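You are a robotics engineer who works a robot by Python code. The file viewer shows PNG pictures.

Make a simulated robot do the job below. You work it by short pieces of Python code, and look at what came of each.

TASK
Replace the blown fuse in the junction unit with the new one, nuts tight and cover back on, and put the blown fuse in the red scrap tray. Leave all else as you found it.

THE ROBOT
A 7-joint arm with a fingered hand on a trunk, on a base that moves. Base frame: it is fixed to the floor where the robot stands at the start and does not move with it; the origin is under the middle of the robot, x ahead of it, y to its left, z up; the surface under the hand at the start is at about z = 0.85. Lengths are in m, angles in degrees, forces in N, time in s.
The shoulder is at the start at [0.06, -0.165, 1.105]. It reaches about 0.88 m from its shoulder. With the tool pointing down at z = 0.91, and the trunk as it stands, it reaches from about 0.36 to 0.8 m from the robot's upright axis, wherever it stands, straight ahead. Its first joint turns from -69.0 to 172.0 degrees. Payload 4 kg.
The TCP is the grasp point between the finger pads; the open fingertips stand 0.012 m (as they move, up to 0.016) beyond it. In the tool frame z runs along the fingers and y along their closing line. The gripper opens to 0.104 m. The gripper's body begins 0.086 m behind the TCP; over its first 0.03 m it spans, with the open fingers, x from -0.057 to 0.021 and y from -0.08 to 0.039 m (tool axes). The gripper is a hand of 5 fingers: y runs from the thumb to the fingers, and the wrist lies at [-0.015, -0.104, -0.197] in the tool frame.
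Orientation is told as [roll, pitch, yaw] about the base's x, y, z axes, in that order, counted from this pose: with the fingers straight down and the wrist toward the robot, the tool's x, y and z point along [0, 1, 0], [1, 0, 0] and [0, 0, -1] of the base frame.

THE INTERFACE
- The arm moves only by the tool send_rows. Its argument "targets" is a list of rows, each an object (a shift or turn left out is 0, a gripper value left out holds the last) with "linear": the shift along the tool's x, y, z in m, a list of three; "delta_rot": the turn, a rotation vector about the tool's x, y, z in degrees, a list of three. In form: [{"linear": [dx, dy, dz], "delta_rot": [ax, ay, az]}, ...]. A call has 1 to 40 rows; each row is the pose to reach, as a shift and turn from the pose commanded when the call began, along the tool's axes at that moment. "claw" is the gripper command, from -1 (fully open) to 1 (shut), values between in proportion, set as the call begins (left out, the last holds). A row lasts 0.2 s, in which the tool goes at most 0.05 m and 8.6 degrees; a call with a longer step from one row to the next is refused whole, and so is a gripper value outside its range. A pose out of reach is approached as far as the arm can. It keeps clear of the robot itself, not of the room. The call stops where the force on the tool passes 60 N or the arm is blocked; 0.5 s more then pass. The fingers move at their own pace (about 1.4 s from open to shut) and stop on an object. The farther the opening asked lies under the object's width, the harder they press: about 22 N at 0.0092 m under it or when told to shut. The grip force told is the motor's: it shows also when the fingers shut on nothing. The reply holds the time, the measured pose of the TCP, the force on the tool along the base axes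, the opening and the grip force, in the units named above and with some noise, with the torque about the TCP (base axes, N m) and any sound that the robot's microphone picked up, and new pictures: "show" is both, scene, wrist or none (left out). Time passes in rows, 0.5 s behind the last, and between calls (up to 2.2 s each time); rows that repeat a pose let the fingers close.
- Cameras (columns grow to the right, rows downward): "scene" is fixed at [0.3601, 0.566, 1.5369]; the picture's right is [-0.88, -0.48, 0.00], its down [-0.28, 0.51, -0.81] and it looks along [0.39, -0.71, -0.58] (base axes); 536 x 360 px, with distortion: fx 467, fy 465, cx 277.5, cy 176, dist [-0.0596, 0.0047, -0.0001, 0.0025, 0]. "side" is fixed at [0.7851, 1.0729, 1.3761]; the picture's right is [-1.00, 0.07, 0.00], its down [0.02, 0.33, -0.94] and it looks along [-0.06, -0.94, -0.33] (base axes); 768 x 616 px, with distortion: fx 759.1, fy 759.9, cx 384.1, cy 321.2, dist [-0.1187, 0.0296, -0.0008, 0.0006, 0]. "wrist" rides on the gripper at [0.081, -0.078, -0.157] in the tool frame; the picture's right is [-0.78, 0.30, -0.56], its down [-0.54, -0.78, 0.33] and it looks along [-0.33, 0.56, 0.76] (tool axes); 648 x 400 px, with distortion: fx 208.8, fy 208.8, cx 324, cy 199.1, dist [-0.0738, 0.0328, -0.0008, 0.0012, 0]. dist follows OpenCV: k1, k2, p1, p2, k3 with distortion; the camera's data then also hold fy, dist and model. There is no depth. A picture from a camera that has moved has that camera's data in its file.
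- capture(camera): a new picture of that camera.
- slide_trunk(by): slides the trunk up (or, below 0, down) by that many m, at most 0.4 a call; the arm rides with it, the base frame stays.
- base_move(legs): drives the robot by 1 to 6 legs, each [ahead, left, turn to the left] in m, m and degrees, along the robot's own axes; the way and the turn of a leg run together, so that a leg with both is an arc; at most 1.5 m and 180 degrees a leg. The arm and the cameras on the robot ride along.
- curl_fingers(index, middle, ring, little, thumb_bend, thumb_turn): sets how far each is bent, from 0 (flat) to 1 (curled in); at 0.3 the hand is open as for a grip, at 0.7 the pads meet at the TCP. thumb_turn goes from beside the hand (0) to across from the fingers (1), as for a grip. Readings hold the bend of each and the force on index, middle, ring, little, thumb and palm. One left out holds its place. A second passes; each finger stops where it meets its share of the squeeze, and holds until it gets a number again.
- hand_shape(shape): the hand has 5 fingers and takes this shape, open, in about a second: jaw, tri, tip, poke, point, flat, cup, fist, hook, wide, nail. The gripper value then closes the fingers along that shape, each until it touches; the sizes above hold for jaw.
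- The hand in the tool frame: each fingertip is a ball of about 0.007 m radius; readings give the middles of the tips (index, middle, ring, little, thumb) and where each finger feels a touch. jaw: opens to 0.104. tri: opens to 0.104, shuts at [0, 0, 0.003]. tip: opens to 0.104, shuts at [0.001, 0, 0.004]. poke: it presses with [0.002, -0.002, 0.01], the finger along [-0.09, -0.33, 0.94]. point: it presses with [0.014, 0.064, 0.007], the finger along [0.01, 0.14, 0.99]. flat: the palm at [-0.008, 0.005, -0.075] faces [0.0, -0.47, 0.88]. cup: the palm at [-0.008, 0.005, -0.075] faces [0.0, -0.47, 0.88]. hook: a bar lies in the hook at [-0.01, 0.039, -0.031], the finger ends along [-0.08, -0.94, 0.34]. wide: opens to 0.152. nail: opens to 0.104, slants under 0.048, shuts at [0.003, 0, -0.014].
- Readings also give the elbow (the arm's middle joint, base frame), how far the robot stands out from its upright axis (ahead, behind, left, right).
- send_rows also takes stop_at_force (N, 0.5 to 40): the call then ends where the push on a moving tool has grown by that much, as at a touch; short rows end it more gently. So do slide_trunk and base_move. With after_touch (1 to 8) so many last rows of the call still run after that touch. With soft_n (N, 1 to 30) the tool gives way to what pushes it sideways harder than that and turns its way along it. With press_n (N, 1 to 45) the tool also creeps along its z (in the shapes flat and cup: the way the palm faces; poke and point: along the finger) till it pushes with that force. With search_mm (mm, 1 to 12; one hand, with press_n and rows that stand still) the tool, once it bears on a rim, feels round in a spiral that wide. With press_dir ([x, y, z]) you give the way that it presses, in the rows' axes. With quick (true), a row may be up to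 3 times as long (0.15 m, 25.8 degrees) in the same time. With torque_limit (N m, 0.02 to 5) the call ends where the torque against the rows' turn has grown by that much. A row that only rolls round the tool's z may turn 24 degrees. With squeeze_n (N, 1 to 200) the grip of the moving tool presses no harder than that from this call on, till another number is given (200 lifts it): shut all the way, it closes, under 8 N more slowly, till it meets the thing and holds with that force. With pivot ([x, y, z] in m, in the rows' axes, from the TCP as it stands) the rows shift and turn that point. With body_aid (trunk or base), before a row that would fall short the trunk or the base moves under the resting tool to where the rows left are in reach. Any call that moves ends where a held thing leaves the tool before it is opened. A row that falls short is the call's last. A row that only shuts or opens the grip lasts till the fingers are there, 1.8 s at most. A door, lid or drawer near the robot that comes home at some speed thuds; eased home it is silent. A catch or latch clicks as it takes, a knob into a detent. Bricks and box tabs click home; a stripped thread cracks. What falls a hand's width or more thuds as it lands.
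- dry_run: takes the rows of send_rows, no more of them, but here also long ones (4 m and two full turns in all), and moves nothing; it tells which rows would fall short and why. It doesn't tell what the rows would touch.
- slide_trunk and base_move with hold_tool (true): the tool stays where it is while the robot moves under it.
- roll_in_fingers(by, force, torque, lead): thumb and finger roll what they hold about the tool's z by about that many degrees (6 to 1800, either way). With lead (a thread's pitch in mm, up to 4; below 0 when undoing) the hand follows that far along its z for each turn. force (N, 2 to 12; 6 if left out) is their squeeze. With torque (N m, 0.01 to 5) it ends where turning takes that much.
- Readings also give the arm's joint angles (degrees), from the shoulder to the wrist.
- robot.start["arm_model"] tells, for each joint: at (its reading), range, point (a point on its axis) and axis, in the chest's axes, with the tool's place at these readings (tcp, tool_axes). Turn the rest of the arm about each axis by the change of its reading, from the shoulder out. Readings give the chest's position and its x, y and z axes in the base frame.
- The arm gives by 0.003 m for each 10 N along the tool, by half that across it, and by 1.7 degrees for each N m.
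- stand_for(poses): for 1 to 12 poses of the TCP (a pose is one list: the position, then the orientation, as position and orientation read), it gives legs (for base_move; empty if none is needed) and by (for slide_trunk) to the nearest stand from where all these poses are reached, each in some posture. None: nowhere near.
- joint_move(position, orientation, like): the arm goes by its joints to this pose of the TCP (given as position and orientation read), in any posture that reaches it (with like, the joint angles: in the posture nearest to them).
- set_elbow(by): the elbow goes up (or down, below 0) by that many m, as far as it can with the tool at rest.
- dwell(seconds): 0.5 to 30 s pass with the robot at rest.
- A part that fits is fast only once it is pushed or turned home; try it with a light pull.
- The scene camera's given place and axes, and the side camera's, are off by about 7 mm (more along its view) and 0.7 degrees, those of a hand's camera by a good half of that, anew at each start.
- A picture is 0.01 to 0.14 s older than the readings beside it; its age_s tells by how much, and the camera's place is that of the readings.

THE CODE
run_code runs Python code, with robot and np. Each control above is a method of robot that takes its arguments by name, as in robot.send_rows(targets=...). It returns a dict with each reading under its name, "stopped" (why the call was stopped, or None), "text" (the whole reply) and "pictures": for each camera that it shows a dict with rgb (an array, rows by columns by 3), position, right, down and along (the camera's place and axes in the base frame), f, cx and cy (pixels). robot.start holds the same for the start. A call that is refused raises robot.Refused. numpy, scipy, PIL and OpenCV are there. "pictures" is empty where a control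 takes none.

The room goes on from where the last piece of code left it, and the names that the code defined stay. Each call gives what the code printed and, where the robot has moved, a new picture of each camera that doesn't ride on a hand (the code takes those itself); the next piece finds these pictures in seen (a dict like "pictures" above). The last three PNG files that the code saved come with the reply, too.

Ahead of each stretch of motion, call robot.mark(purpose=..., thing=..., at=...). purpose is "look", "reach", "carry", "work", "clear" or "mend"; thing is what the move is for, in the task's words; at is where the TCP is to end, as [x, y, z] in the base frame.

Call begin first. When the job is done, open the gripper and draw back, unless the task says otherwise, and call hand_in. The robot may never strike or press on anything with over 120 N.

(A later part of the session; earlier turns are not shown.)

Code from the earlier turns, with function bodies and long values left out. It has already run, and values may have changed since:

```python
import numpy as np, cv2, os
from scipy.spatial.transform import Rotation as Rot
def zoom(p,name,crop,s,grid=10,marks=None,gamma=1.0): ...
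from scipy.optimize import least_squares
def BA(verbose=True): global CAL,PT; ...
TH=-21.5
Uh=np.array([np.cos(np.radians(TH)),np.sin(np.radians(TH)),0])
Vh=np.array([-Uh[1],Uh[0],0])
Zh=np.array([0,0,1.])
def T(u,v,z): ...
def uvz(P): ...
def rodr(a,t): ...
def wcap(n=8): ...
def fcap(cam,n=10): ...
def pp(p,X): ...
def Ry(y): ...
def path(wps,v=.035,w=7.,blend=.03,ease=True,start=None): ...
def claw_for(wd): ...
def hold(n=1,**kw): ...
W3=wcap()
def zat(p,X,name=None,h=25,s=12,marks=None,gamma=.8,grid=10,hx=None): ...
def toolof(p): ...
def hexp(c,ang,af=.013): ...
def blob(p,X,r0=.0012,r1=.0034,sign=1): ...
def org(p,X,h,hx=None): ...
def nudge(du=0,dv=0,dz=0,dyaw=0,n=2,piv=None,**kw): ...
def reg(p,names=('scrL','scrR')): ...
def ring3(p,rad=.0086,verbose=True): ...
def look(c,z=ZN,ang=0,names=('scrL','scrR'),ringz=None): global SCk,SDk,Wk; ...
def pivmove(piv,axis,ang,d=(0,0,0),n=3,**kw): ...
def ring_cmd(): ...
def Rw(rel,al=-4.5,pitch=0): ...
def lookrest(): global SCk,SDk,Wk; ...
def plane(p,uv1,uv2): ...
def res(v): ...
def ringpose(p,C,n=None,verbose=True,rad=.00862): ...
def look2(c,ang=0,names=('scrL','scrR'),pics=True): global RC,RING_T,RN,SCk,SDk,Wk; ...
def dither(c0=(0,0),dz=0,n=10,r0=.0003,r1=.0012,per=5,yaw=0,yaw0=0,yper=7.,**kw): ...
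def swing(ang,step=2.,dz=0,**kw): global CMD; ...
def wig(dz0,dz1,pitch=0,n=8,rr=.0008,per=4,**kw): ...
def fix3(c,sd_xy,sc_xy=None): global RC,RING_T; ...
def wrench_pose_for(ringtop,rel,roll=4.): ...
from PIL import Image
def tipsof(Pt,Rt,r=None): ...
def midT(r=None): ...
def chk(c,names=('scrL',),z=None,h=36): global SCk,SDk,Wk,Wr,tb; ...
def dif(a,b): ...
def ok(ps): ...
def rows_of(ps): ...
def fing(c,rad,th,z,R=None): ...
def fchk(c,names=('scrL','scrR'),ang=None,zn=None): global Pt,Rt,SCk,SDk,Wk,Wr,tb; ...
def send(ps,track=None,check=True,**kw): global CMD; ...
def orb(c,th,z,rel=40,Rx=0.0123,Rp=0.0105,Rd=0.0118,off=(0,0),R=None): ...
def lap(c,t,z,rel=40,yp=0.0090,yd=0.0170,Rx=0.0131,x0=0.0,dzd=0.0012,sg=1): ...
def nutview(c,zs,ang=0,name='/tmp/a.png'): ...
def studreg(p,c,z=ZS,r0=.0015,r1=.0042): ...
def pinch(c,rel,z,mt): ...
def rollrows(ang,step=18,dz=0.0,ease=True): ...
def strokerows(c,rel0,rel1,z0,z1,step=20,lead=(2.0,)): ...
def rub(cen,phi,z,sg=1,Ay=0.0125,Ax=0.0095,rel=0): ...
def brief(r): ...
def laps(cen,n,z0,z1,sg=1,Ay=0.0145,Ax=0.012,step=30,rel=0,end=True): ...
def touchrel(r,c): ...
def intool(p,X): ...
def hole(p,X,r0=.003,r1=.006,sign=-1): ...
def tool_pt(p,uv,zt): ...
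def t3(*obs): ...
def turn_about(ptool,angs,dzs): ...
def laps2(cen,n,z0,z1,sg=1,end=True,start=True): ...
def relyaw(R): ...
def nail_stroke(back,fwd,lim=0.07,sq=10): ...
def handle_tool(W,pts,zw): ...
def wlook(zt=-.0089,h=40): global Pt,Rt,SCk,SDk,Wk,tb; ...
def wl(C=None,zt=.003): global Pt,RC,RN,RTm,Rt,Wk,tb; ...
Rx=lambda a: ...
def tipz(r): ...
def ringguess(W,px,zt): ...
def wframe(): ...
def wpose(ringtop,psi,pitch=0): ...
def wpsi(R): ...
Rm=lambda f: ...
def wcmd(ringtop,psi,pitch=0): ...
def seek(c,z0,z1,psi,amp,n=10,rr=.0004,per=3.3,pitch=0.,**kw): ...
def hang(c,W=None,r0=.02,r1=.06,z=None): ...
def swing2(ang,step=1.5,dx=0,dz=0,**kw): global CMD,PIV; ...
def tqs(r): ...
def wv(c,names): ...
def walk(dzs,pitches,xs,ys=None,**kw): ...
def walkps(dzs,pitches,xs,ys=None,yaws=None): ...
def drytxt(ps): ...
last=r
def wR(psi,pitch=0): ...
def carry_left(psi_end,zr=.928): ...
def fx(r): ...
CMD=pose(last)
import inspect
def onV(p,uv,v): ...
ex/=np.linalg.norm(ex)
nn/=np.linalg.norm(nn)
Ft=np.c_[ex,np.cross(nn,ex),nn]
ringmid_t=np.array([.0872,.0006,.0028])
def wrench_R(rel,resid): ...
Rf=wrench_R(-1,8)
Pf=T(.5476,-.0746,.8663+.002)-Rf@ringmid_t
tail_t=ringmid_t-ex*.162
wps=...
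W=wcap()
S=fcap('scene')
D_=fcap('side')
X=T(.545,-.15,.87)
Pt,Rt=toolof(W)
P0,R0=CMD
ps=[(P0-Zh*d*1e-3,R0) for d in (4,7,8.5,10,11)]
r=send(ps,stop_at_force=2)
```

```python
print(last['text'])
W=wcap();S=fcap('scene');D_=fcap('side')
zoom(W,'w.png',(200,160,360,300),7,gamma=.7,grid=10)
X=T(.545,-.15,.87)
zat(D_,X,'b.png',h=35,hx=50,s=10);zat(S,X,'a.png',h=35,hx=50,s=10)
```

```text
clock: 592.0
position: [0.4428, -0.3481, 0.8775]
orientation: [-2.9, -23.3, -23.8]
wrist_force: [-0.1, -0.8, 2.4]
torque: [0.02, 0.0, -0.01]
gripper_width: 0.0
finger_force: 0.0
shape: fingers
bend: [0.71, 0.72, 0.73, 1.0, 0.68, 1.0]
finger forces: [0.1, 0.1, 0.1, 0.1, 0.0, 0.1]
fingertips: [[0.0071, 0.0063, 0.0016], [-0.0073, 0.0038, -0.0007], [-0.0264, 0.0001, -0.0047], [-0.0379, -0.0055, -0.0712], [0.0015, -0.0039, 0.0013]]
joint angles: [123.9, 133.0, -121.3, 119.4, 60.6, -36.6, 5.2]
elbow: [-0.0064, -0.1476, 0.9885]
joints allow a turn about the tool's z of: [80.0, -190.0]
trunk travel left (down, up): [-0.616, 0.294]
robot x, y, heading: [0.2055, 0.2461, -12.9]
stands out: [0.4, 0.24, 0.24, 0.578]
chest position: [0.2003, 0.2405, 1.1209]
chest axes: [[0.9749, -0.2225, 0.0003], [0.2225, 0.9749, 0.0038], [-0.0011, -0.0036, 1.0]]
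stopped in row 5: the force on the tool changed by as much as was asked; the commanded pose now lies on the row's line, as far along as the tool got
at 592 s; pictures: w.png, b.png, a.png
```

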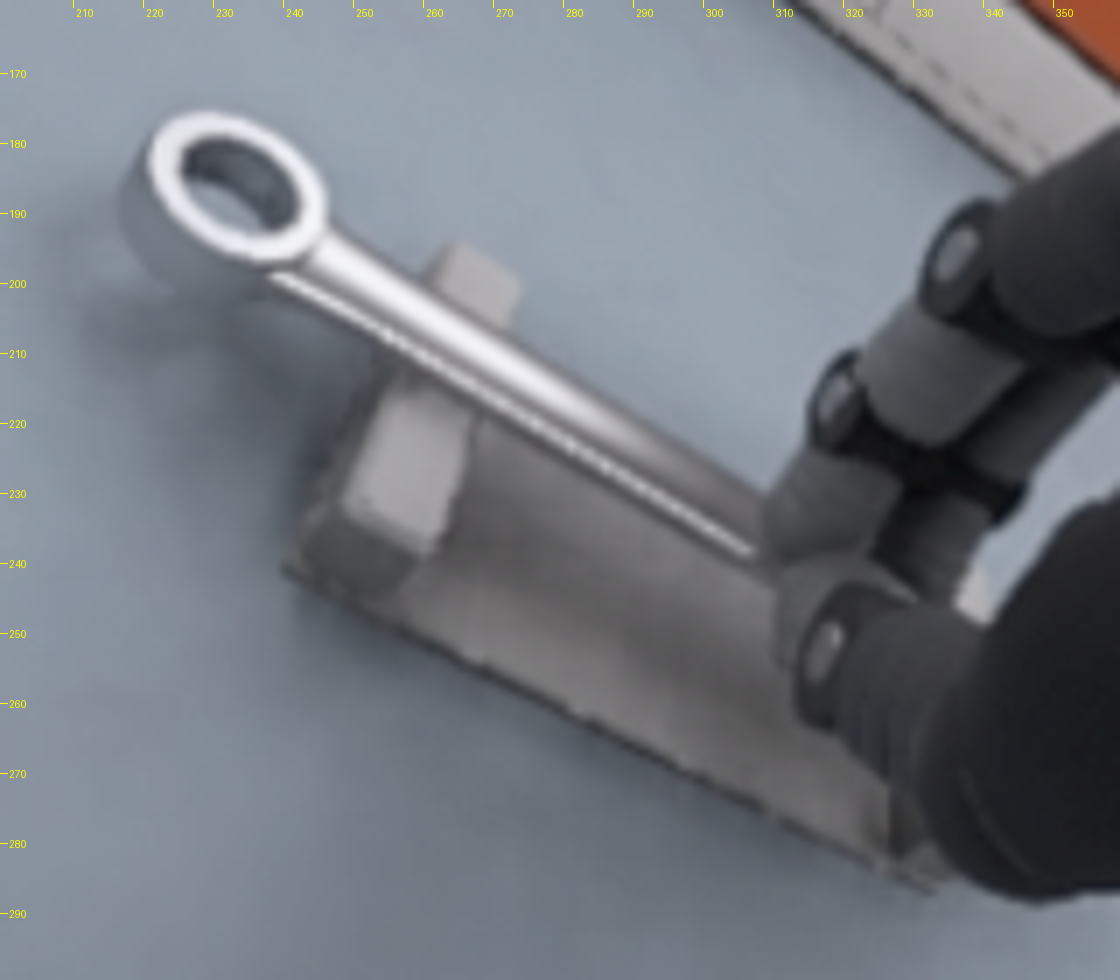

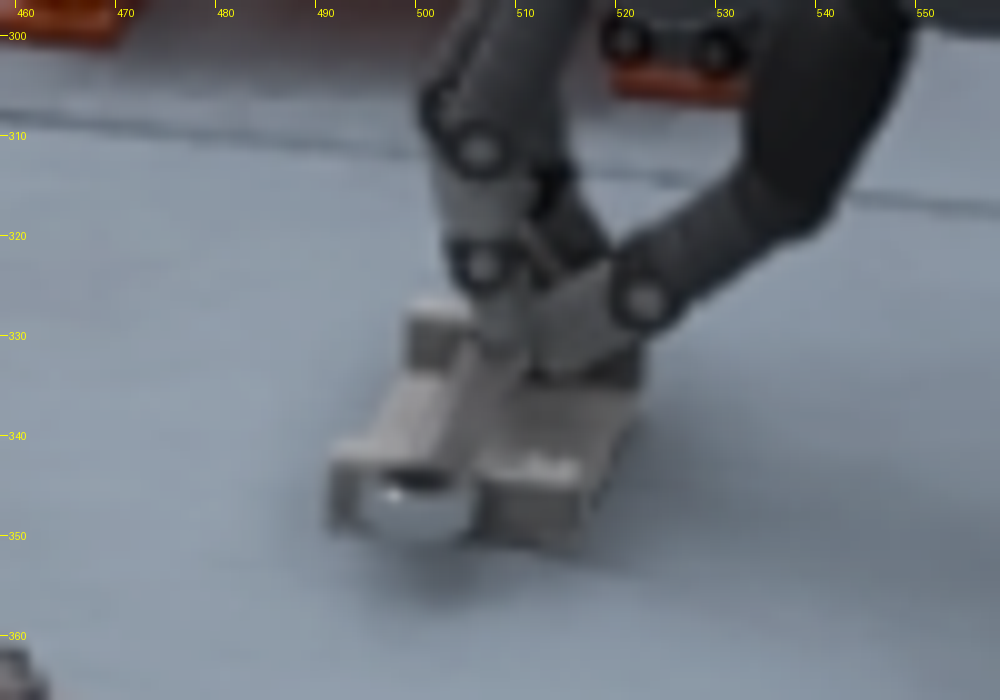

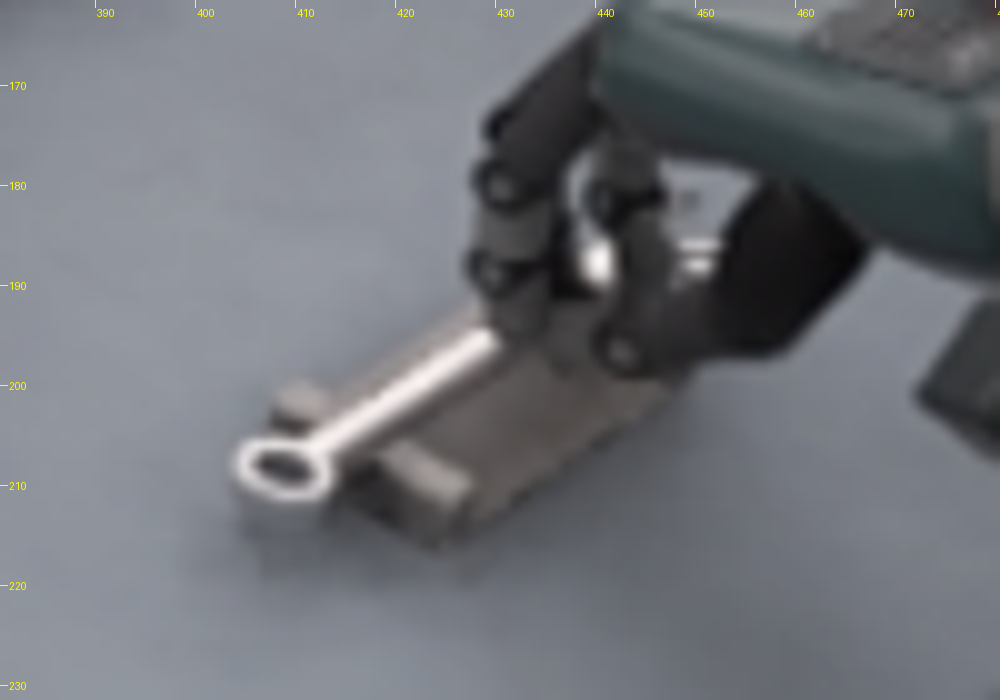

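```python
Pt,Rt=toolof(W)
C2,n2=ringpose(W,ringguess(W,(233.5,186),.003),Zh)
for k in PT: print(k,uvz(PT[k]).round(4))
Xc=T(.743,.503,.9)
zat(S,Xc,'a.png',h=75,hx=95,s=6);zat(D_,Xc,'b.png',h=85,hx=115,s=5)
```

```text
ring [ 0.5496 -0.0744  0.8704] lean U,V deg [-2.4  0. ] | tool [0.0872 0.0045 0.0051] [-2.8 20.4] rms 0.78
A [0.5431 0.3093 0.9229]
B [0.6927 0.3096 0.9229]
C [0.6929 0.0696 0.9231]
D [0.5426 0.0696 0.9229]
t1 [0.6382 0.2679 0.9233]
t2 [0.5992 0.2893 0.9233]
t3 [0.599  0.2462 0.9233]
l1 [0.6026 0.0804 0.9232]
l2 [0.634  0.0808 0.9231]
l3 [0.6022 0.1417 0.9232]
Db [0.5428 0.0689 0.8696]
Ab [0.5427 0.3098 0.8697]
sTL [0.8855 0.1005 1.1141]
sTR [ 0.8859 -0.3219  1.1144]
scr [0.5681 0.3322 0.8549]
fh1 [0.6152 0.5248 0.8645]
tabFL [1.0197 0.6579 0.8447]
ring [ 0.5475 -0.0746  0.8708]
scrL [0.6546 0.2455 0.8983]
scrR [0.6543 0.1333 0.8983]
scrF [0.5673 0.0472 0.8551]
studL [0.586  0.2457 0.9109]
studR [0.5858 0.1332 0.9108]
barLL [0.6668 0.2566 0.8955]
barLR [0.6668 0.235  0.8955]
barRL [0.6664 0.1438 0.8955]
at 592 s; pictures: a.png, b.png
```

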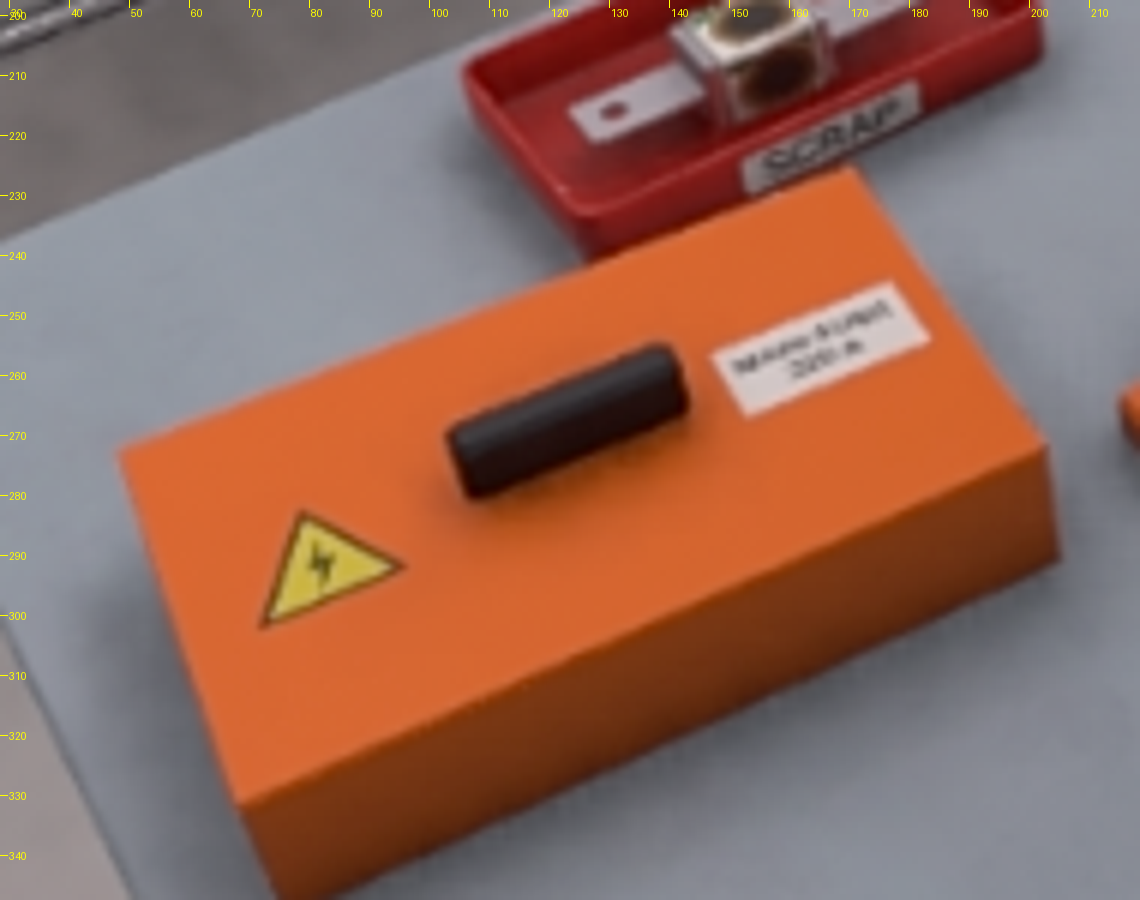

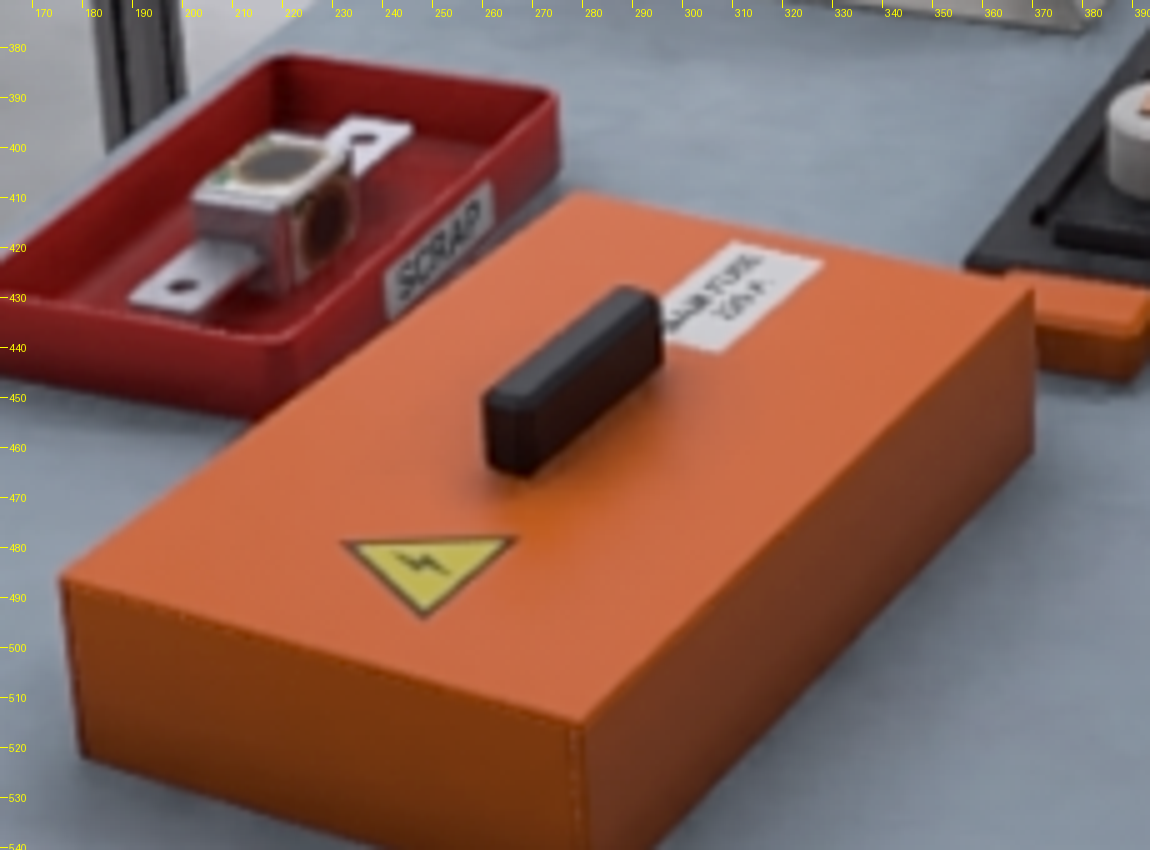

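```python
CC=T(.6178,.1896,.9229)
RT=np.c_[Uh,Vh,Zh]
CM={k:RT.T@(PT[k]-CC) for k in ('A','B','C','D','t1','t2','t3','l1','l2','l3')}
for k,sg in dict(A=(-1,1),B=(1,1),C=(1,-1),D=(-1,-1)).items():
    CM[k]=np.array([sg[0]*.075,sg[1]*.12,0]);CM[k+'b']=CM[k]+[0,0,-.0531]
def covT(v): return T(*v[:3]),RT@Rot.from_rotvec(v[3:]).as_matrix()
def covfit(obs,v0):
    def res(v):
        c,R=covT(v);return np.concatenate([pp(p,c+R@CM[k])[0]-np.array(uv) for p,d in obs for k,uv in d.items()])
    s=least_squares(res,v0,loss='soft_l1',x_scale=[.001]*3+[.01]*3)
    print('cover',s.x[:3].round(4),np.degrees(s.x[3:]).round(2),'rms',np.sqrt(np.mean(s.fun**2)).round(2));return s.x
oS=dict(A=(67.6,331.1),B=(47.3,272.4),C=(170.1,224.4),D=(202.6,271.3),t1=(78.3,281.6),t2=(71.1,302.1),t3=(95.9,291.3),l1=(183.3,253.4),l2=(176.6,243.9),l3=(152.6,266.8))
oD=dict(A=(279.1,514.6),B=(174.9,485.4),C=(278.1,408.6),D=(369.9,427.6),t1=(231.1,478.4),t2=(247.9,494.3),t3=(267.3,477.1),l1=(328.1,422.6),l2=(309.9,418.3),l3=(307.4,440.6),Bb=(179.5,521.5),Db=(370,460.5))
vC=covfit([(S,oS),(D_,oD)],np.array([.743,.503,.9,0,0,-.12]))
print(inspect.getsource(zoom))
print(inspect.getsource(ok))
for nm in ('W2','W3'):
    p=globals()[nm];Pt,Rt=toolof(p);print(nm,uvz(Pt),Rot.from_matrix(Ry(TH).T@Rt).as_rotvec(degrees=True))
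Image.fromarray(W3['rgb']).resize((1296,800),Image.LANCZOS).save('w.png')
```

```text
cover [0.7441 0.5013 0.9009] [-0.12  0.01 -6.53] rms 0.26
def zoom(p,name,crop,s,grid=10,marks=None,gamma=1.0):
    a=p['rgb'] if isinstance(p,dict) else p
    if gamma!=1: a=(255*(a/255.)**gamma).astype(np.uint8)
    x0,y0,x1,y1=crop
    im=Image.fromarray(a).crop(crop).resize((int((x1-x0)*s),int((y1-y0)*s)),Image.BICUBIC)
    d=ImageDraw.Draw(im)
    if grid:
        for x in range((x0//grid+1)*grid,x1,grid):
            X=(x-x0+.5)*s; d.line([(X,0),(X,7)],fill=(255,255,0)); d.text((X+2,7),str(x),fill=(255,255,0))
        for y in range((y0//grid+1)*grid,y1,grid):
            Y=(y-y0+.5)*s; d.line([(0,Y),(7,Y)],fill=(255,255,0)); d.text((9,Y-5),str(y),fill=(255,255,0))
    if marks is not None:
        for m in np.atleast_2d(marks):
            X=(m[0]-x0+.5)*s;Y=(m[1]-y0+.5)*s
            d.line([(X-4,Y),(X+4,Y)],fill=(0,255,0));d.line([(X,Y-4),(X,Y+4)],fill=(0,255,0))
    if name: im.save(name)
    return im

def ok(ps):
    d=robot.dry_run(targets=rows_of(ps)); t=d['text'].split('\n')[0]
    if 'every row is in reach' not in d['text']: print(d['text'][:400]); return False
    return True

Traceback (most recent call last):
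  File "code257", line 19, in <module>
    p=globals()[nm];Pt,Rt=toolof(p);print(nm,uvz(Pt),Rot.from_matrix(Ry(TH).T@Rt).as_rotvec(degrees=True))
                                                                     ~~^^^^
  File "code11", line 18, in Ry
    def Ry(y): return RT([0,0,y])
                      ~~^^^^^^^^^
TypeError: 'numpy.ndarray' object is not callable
at 592 s; pictures: none, as the robot has not moved
```

```python
import linecache
RTB=np.c_[Uh,Vh,Zh]
def RT(o):
    R0=np.array([[0,1,0],[1,0,0],[0,0,-1.]]).T
    return Rot.from_euler('xyz',o,degrees=True).as_matrix()@R0
def covT(v): return T(*v[:3]),RTB@Rot.from_rotvec(v[3:]).as_matrix()
for nm in ('W2','W3'):
    p=globals()[nm];Pt,Rt=toolof(p);print(nm,uvz(Pt),Rot.from_matrix(Ry(TH).T@Rt).as_rotvec(degrees=True))
Image.fromarray(W3['rgb']).resize((1296,800),Image.LANCZOS).save('w.png')
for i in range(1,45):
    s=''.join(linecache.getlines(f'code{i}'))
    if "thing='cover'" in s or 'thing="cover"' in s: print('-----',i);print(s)
```

```text
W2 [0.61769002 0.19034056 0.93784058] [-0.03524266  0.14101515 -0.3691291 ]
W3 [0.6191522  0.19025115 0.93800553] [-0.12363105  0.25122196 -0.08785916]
at 592 s; pictures: w.png
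```

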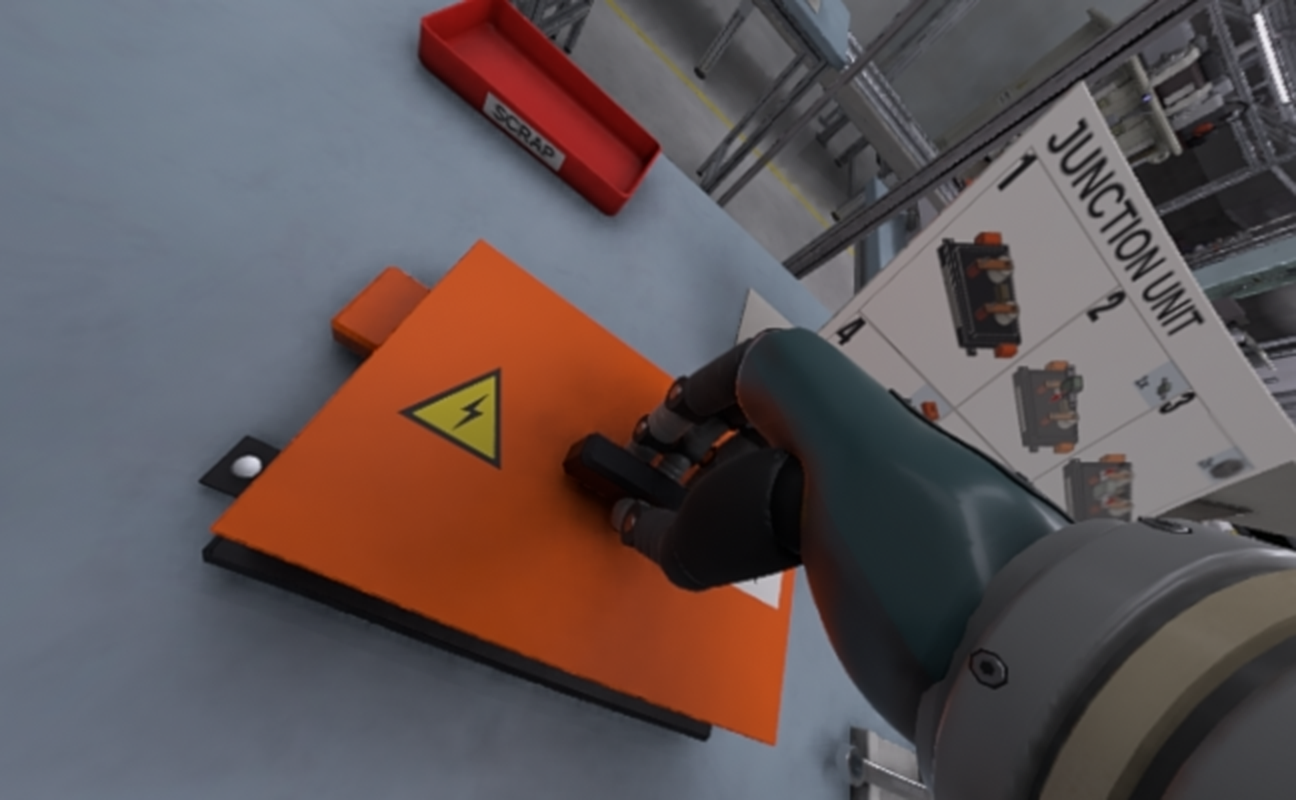

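```python
P0,R0=CMD
P1=P0+T(-.002,.003,.028)
robot.mark(purpose='clear',thing='wrench',at=[float(x) for x in P1])
r=send([(P0+Zh*.008,R0),(P1,R0)])
YG=TH-6.5
G=T(.7441,.5013,.918)
wps=[(T(.560,-.03,.965),Ry(TH-2)@rodr(np.array([1.,0,0]),0)),(T(.715,.43,.972),YG),(G+Zh*.040,YG),(G,YG)]
ps=path(wps,v=.045,w=7.,blend=.035)
for P,R in ps: print(uvz(P).round(3),end=' ')
print()
robot.mark(purpose='reach',thing='cover of the junction unit',at=[float(x) for x in G])
if ok(ps):
    r=send(ps,claw=claw_for(.045),squeeze_n=200);print(r['shape'],r['fingertips'],r['joint angles'])
    W=wcap();Image.fromarray(W['rgb']).resize((1296,800),Image.LANCZOS).save('w.png')
```

```text
t 593.1 uvz [ 0.5379 -0.1573  0.905 ] ori [-3.0, -23.0, -23.8] F(uvz) [-0.7  0.5 -0.6] tq [-0.01, 0.02, 0.01] w 0.0 g 0.1 [0.0, 0.0, 0.0, 0.0, 0.0, 0.0] stop None
    joints allow a turn about the tool's z of: [140.0, -190.0]
[ 0.542 -0.135  0.914] [ 0.549 -0.097  0.933] [ 0.555 -0.059  0.951] [ 0.564 -0.019  0.963] [0.578 0.022 0.966] [0.592 0.064 0.966] [0.606 0.106 0.967] [0.62  0.148 0.968] [0.634 0.19  0.968] [0.648 0.232 0.969] [0.662 0.274 0.97 ] [0.676 0.316 0.97 ] [0.691 0.358 0.971] [0.705 0.399 0.971] [0.72  0.441 0.969] [0.735 0.48  0.96 ] [0.744 0.501 0.936] [0.744 0.501 0.918] 
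t 597.8 uvz [0.7435 0.5028 0.9168] ori [0.0, -0.3, -27.7] F(uvz) [-0.3 -0.6 -0.7] tq [-0.03, 0.0, 0.03] w 0.0454 g 0.1 [0.0, 0.1, 0.0, 0.0, 0.0, 0.0] stop None
    joints allow a turn about the tool's z of: [50.0, -110.0]
tri [[0.0093, 0.0305, 0.0045], [-0.0093, 0.0293, 0.0041], [-0.0252, -0.0071, -0.0543], [-0.0354, -0.0099, -0.0629], [-0.0001, -0.0313, 0.0034]] [101.2, 1.1, -109.0, 67.0, 69.5, -72.3, 87.3]
at 598 s; pictures: scene, side, w.png
```

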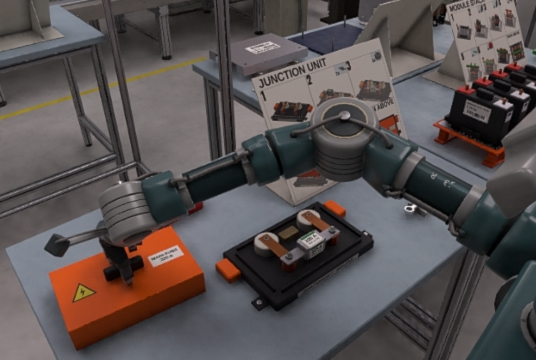

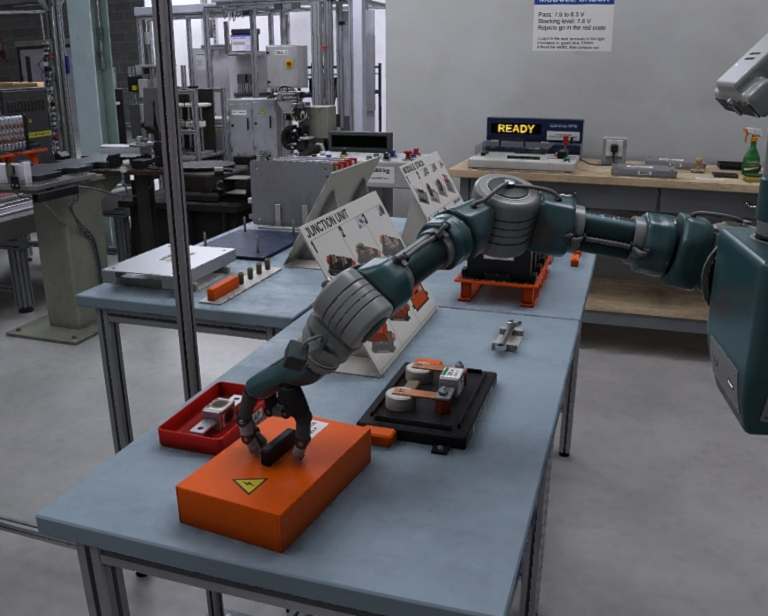

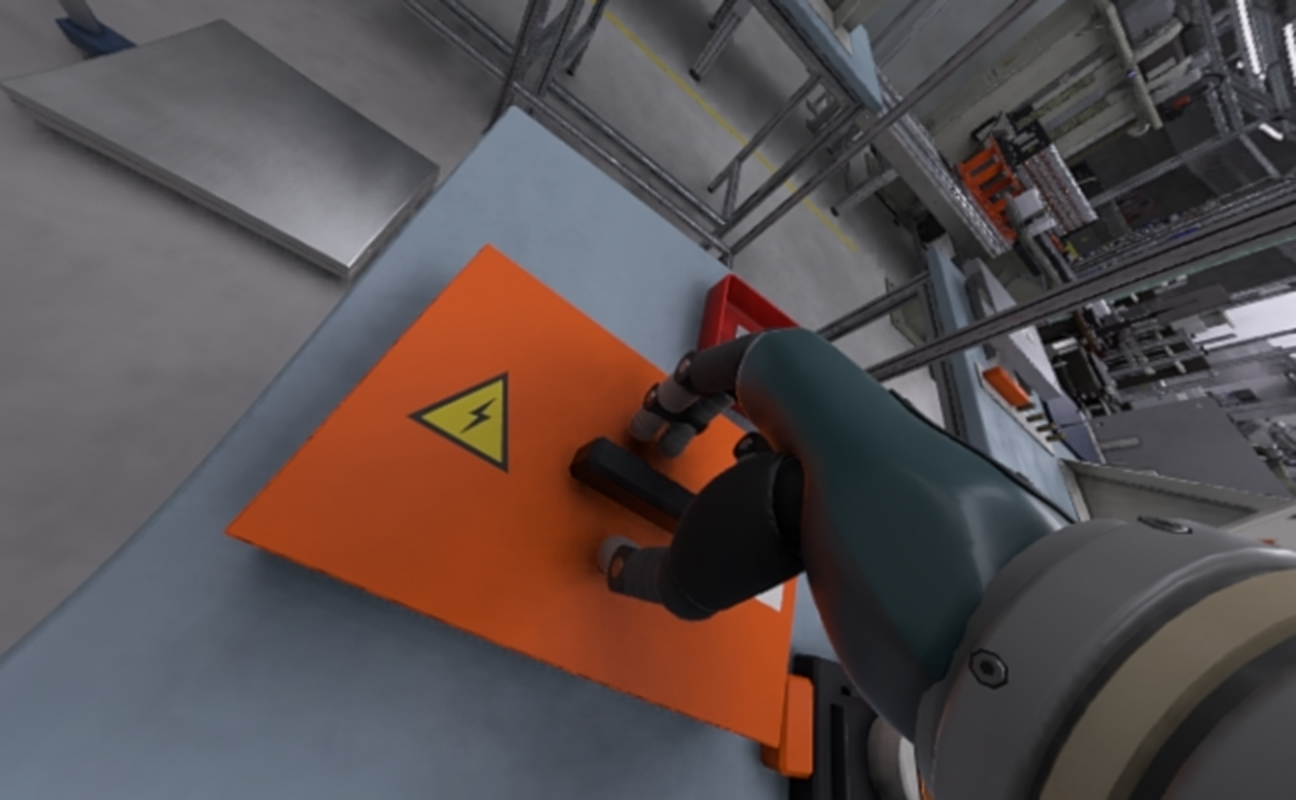

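```python
from scipy.ndimage import map_coordinates,gaussian_filter1d
def edges_meas(p,segs,wide=4,step=.004,chan='rb'):
    """segs: list of (P0,P1,inside_point) 3D; returns list of (frac,seg,uv,normal,strength)"""
    a=p['rgb'].astype(float);ch=a[...,0]-a[...,2] if chan=='rb' else a.mean(2);out=[]
    H,Wd=ch.shape
    for si,(A,B,I) in enumerate(segs):
        n=int(np.linalg.norm(B-A)/step);f=(np.arange(n)+.5)/n;f=f[(f>.04)&(f<.96)]
        X=A+f[:,None]*(B-A);uv=pp(p,X);t=pp(p,X+(B-A)*1e-3)-uv;t/=np.linalg.norm(t,axis=1)[:,None];nr=np.c_[-t[:,1],t[:,0]]
        di=pp(p,X+(I-X)*.01)-uv;nr*=-np.sign((nr*di).sum(1))[:,None]
        s=np.arange(-wide-2,wide+2.01,.125)
        for k in range(len(f)):
            q=uv[k]+s[:,None]*nr[k]
            if q.min()<1 or q[:,0].max()>Wd-2 or q[:,1].max()>H-2: continue
            pr=np.mean([map_coordinates(ch,[(q+j*t[k])[:,1],(q+j*t[k])[:,0]],order=1) for j in(-1,0,1)],0)
            g=-gaussian_filter1d(pr,5,order=1)*8;m=np.abs(s)<=wide;i=np.argmax(np.where(m,g,-1e9))
            if g[i]<10 or abs(s[i])>wide-.2 or pr[max(i-20,0)]<70: continue
            out.append((f[k],si,uv[k]+s[i]*nr[k],nr[k],g[i]))
    return out
TOP=[('A','B'),('B','C'),('C','D'),('D','A')]
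def covedge(ps_,v0,segsl=None,pts=(),verbose=True,fix=None):
    v=v0.copy();segsl=segsl or [TOP]*len(ps_)
    for it,wide in enumerate((7,3,2)):
        c,R=covT(v);Ms=[]
        for p,sg in zip(ps_,segsl):
            Ms.append(edges_meas(p,[(c+R@CM[a],c+R@CM[b],c+R@np.array([0,0,-.0 if (a,b) in TOP else -.026])) for a,b in sg],wide))
        def res(v):
            c,R=covT(v);o=[]
            for p,sg,M in zip(ps_,segsl,Ms):
                X=np.array([c+R@(CM[sg[si][0]]+f*(CM[sg[si][1]]-CM[sg[si][0]])) for f,si,_,_,_ in M])
                o.append(((pp(p,X)-np.array([m[2] for m in M]))*np.array([m[3] for m in M])).sum(1))
            for p,d in pts:
                o+= [2*(pp(p,c+R@CM[k])[0]-np.array(uv)) for k,uv in d.items()]
            return np.concatenate(o)
        s=least_squares(res,v,loss='cauchy',f_scale=[1.5,.5,.3][it],x_scale=[.001]*3+[.01]*3);v=s.x
    if verbose: print('cover',v[:3].round(4),np.degrees(v[3:]).round(2),'n',[np.bincount([m[1] for m in M]).tolist() for M in Ms],'med',np.median(abs(s.fun)).round(2))
    return v
def intool(p,v):
    Pt,Rt=toolof(p);c,R=covT(v);return Rt.T@(c-Pt),Rt.T@R
v3=covedge([W3],np.array([.6178,.1896,.9229,0,0,0]))
vW=covedge([W],vC)
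robot.mark(purpose='reach',thing='cover of the junction unit',at=[float(x) for x in G])
r=hold(1,claw=1.0);print(r['fingertips'],r.get('touch'))
W=wcap();vW=covedge([W],vW);print(intool(W,vW)[0],intool(W3,v3)[0])
Image.fromarray(W['rgb']).resize((1296,800),Image.LANCZOS).save('w.png')
```

```text
cover [0.6177 0.1905 0.923 ] [ 0.06  0.15 -0.12] n [[35, 29, 20, 55]] med 0.11
cover [0.7408 0.4993 0.901 ] [-0.2   0.06 -6.52] n [[35, 33, 12, 56]] med 0.01
t 600.1 uvz [0.7435 0.5027 0.9171] ori [0.0, -0.4, -27.7] F(uvz) [ 0.3  0.  -0.5] tq [0.0, -0.03, 0.01] w 0.011 g 22.0 [11.0, 9.7, 0.0, 0.0, 20.1, 0.0] stop None
    mean force: [0.25, -0.17, 0.03] | touch: [[0.0098, 0.0083, 0.0042], [-0.0105, 0.0082, 0.0033], -, -, [-0.0002, -0.0085, 0.0018]] | joints allow a turn about the tool's z of: [50.0, -110.0]
[[0.0094, 0.0121, 0.0034], [-0.0095, 0.0124, 0.0032], [-0.0252, -0.0069, -0.06], [-0.0362, -0.0072, -0.066], [-0.0004, -0.0137, 0.002]] [[0.0098, 0.0083, 0.0042], [-0.0105, 0.0082, 0.0033], None, None, [-0.0002, -0.0085, 0.0018]]
cover [0.7409 0.4989 0.9011] [-0.07  0.21 -6.61] n [[35, 31, 14, 55]] med 0.01
[-0.00347972 -0.00119814  0.01583431] [ 0.00016186 -0.0014927   0.01501956]
at 600 s; pictures: scene, side, w.png
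```

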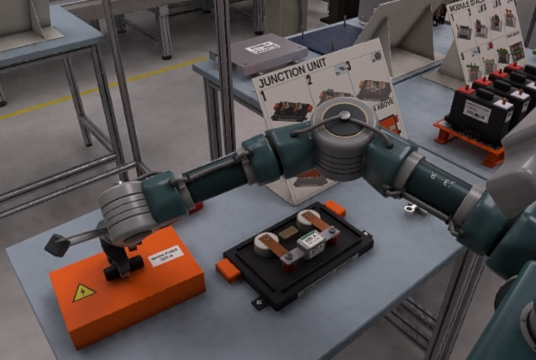

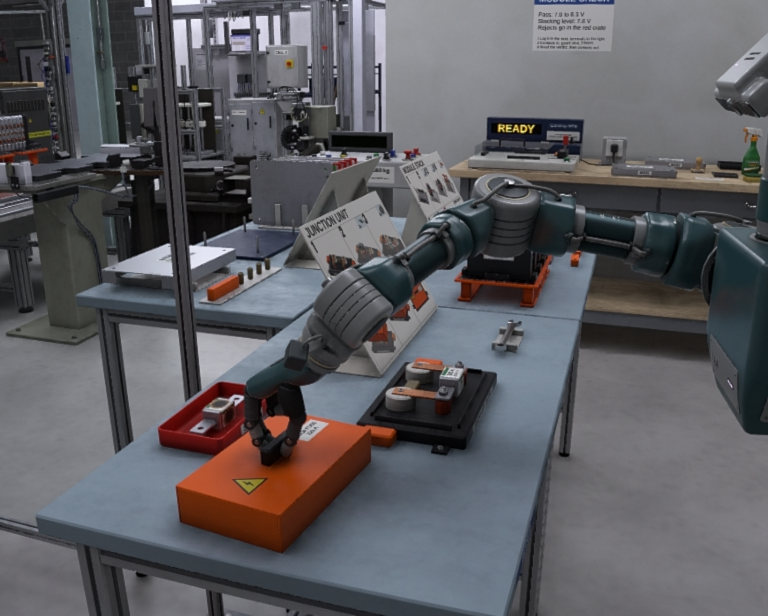

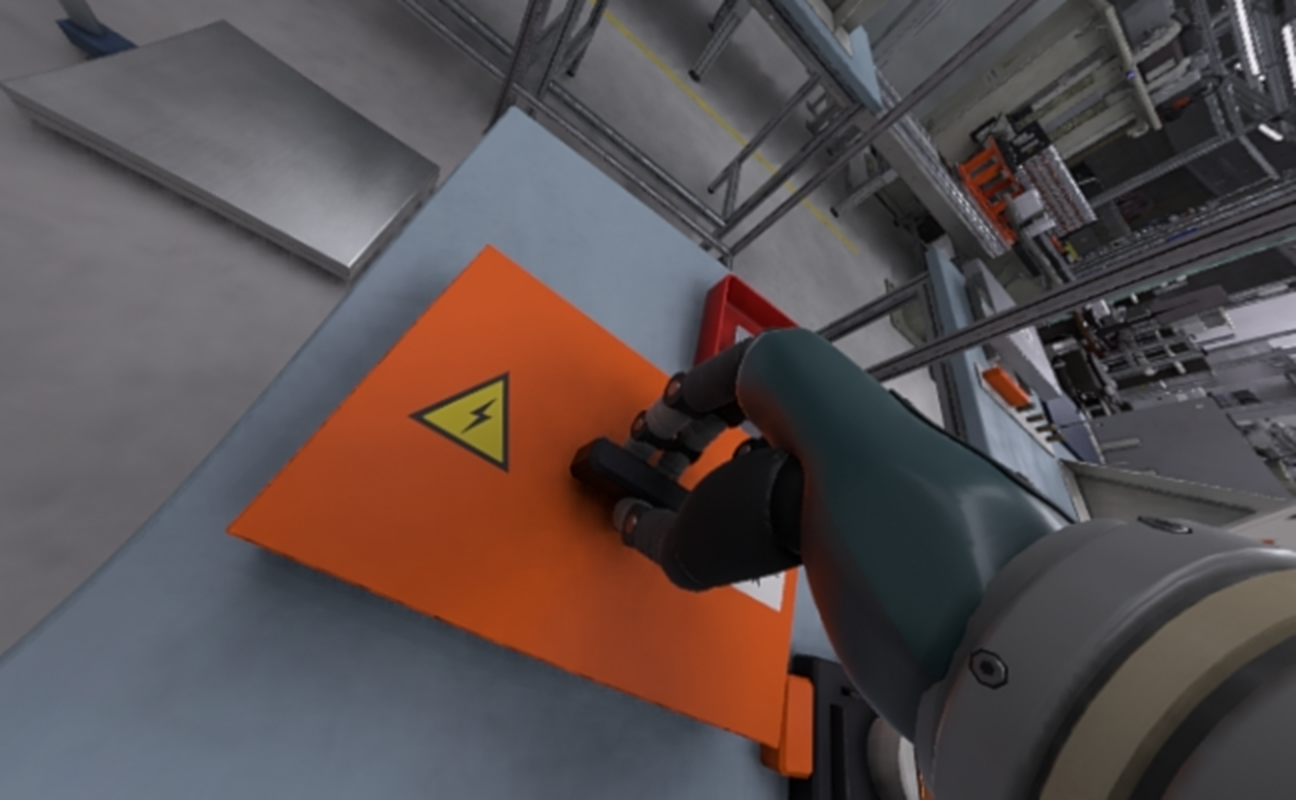

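```python
ct,Rct=intool(W,vW)
Rg=RTB@Rct.T;Pg=CC-Rg@ct
print(uvz(Pg),Rot.from_matrix(Ry(TH).T@Rg).as_rotvec(degrees=True))
P0,R0=CMD
wps=[(P0+Zh*.045,R0),(T(.712,.42,1.005),Ry(TH-4)),(np.r_[Pg[:2],1.005],Rg),(Pg+Zh*.020,Rg)]
ps=path(wps,v=.03,w=5.,blend=.022)
for P,R in ps:
    c=P+R@ct;Rc_=R@Rct;print(uvz(P).round(3),'Db',uvz(c+Rc_@CM['Db']).round(3),'Cb',uvz(c+Rc_@CM['Cb']).round(3))
robot.mark(purpose='carry',thing='cover of the junction unit',at=[float(x) for x in Pg])
if ok(ps):
    r=send(ps);print(r['fingertips'],r['joint angles'])
    W=wcap();S=fcap('scene');D_=fcap('side');Image.fromarray(W['rgb']).resize((1296,800),Image.LANCZOS).save('w.png')
    X=T(.618,.19,.9);zat(S,X,'a.png',h=70,hx=95,s=6);zat(D_,X,'b.png',h=65,hx=85,s=7)
```

```text
[0.61882531 0.19307319 0.93874788] [-0.50093659  0.06333211 -0.56571682]
[0.744 0.501 0.935] Db [0.653 0.388 0.867] Cb [0.802 0.37  0.866]
[0.742 0.496 0.96 ] Db [0.651 0.382 0.892] Cb [0.8   0.364 0.891]
[0.734 0.476 0.976] Db [0.644 0.362 0.908] Cb [0.794 0.345 0.907]
[0.725 0.452 0.989] Db [0.636 0.336 0.92 ] Cb [0.786 0.322 0.919]
[0.715 0.427 1.   ] Db [0.628 0.311 0.932] Cb [0.778 0.298 0.931]
[0.704 0.402 1.005] Db [0.619 0.284 0.937] Cb [0.769 0.273 0.935]
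[0.693 0.375 1.005] Db [0.609 0.256 0.937] Cb [0.759 0.247 0.936]
[0.682 0.348 1.005] Db [0.599 0.229 0.937] Cb [0.749 0.221 0.936]
[0.672 0.321 1.005] Db [0.59  0.201 0.936] Cb [0.74  0.195 0.936]
[0.661 0.295 1.005] Db [0.58  0.174 0.936] Cb [0.73  0.169 0.936]
[0.65  0.268 1.005] Db [0.57  0.146 0.936] Cb [0.72  0.143 0.936]
[0.639 0.241 1.005] Db [0.56  0.119 0.936] Cb [0.71  0.116 0.936]
[0.628 0.214 1.005] Db [0.551 0.092 0.936] Cb [0.701 0.09  0.936]
[0.62  0.196 0.996] Db [0.544 0.073 0.927] Cb [0.694 0.073 0.927]
[0.619 0.193 0.97 ] Db [0.543 0.07  0.901] Cb [0.693 0.07  0.901]
[0.619 0.193 0.959] Db [0.543 0.07  0.89 ] Cb [0.693 0.07  0.89 ]
t 604.0 uvz [0.6175 0.1948 0.958 ] ori [-0.1, -0.6, -20.8] F(uvz) [-0.1 -0.  -2.4] tq [0.04, 0.0, 0.0] w 0.0107 g 22.1 [11.2, 9.1, 0.0, 0.0, 20.1, 0.1] stop None
    touch: [[0.0071, 0.0077, 0.0037], [-0.0102, 0.0067, 0.0028], -, -, [-0.0002, -0.0092, 0.0032]] | joints allow a turn about the tool's z of: [110.0, -230.0]
[[0.0069, 0.0117, 0.0052], [-0.0097, 0.0108, 0.0024], [-0.0251, -0.0036, -0.0643], [-0.0374, -0.005, -0.0714], [-0.0006, -0.0132, 0.0023]] [116.1, 61.4, -112.9, 127.2, 62.7, -72.8, 78.8]
at 604 s; pictures: scene, side, w.png, a.png, b.png
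```

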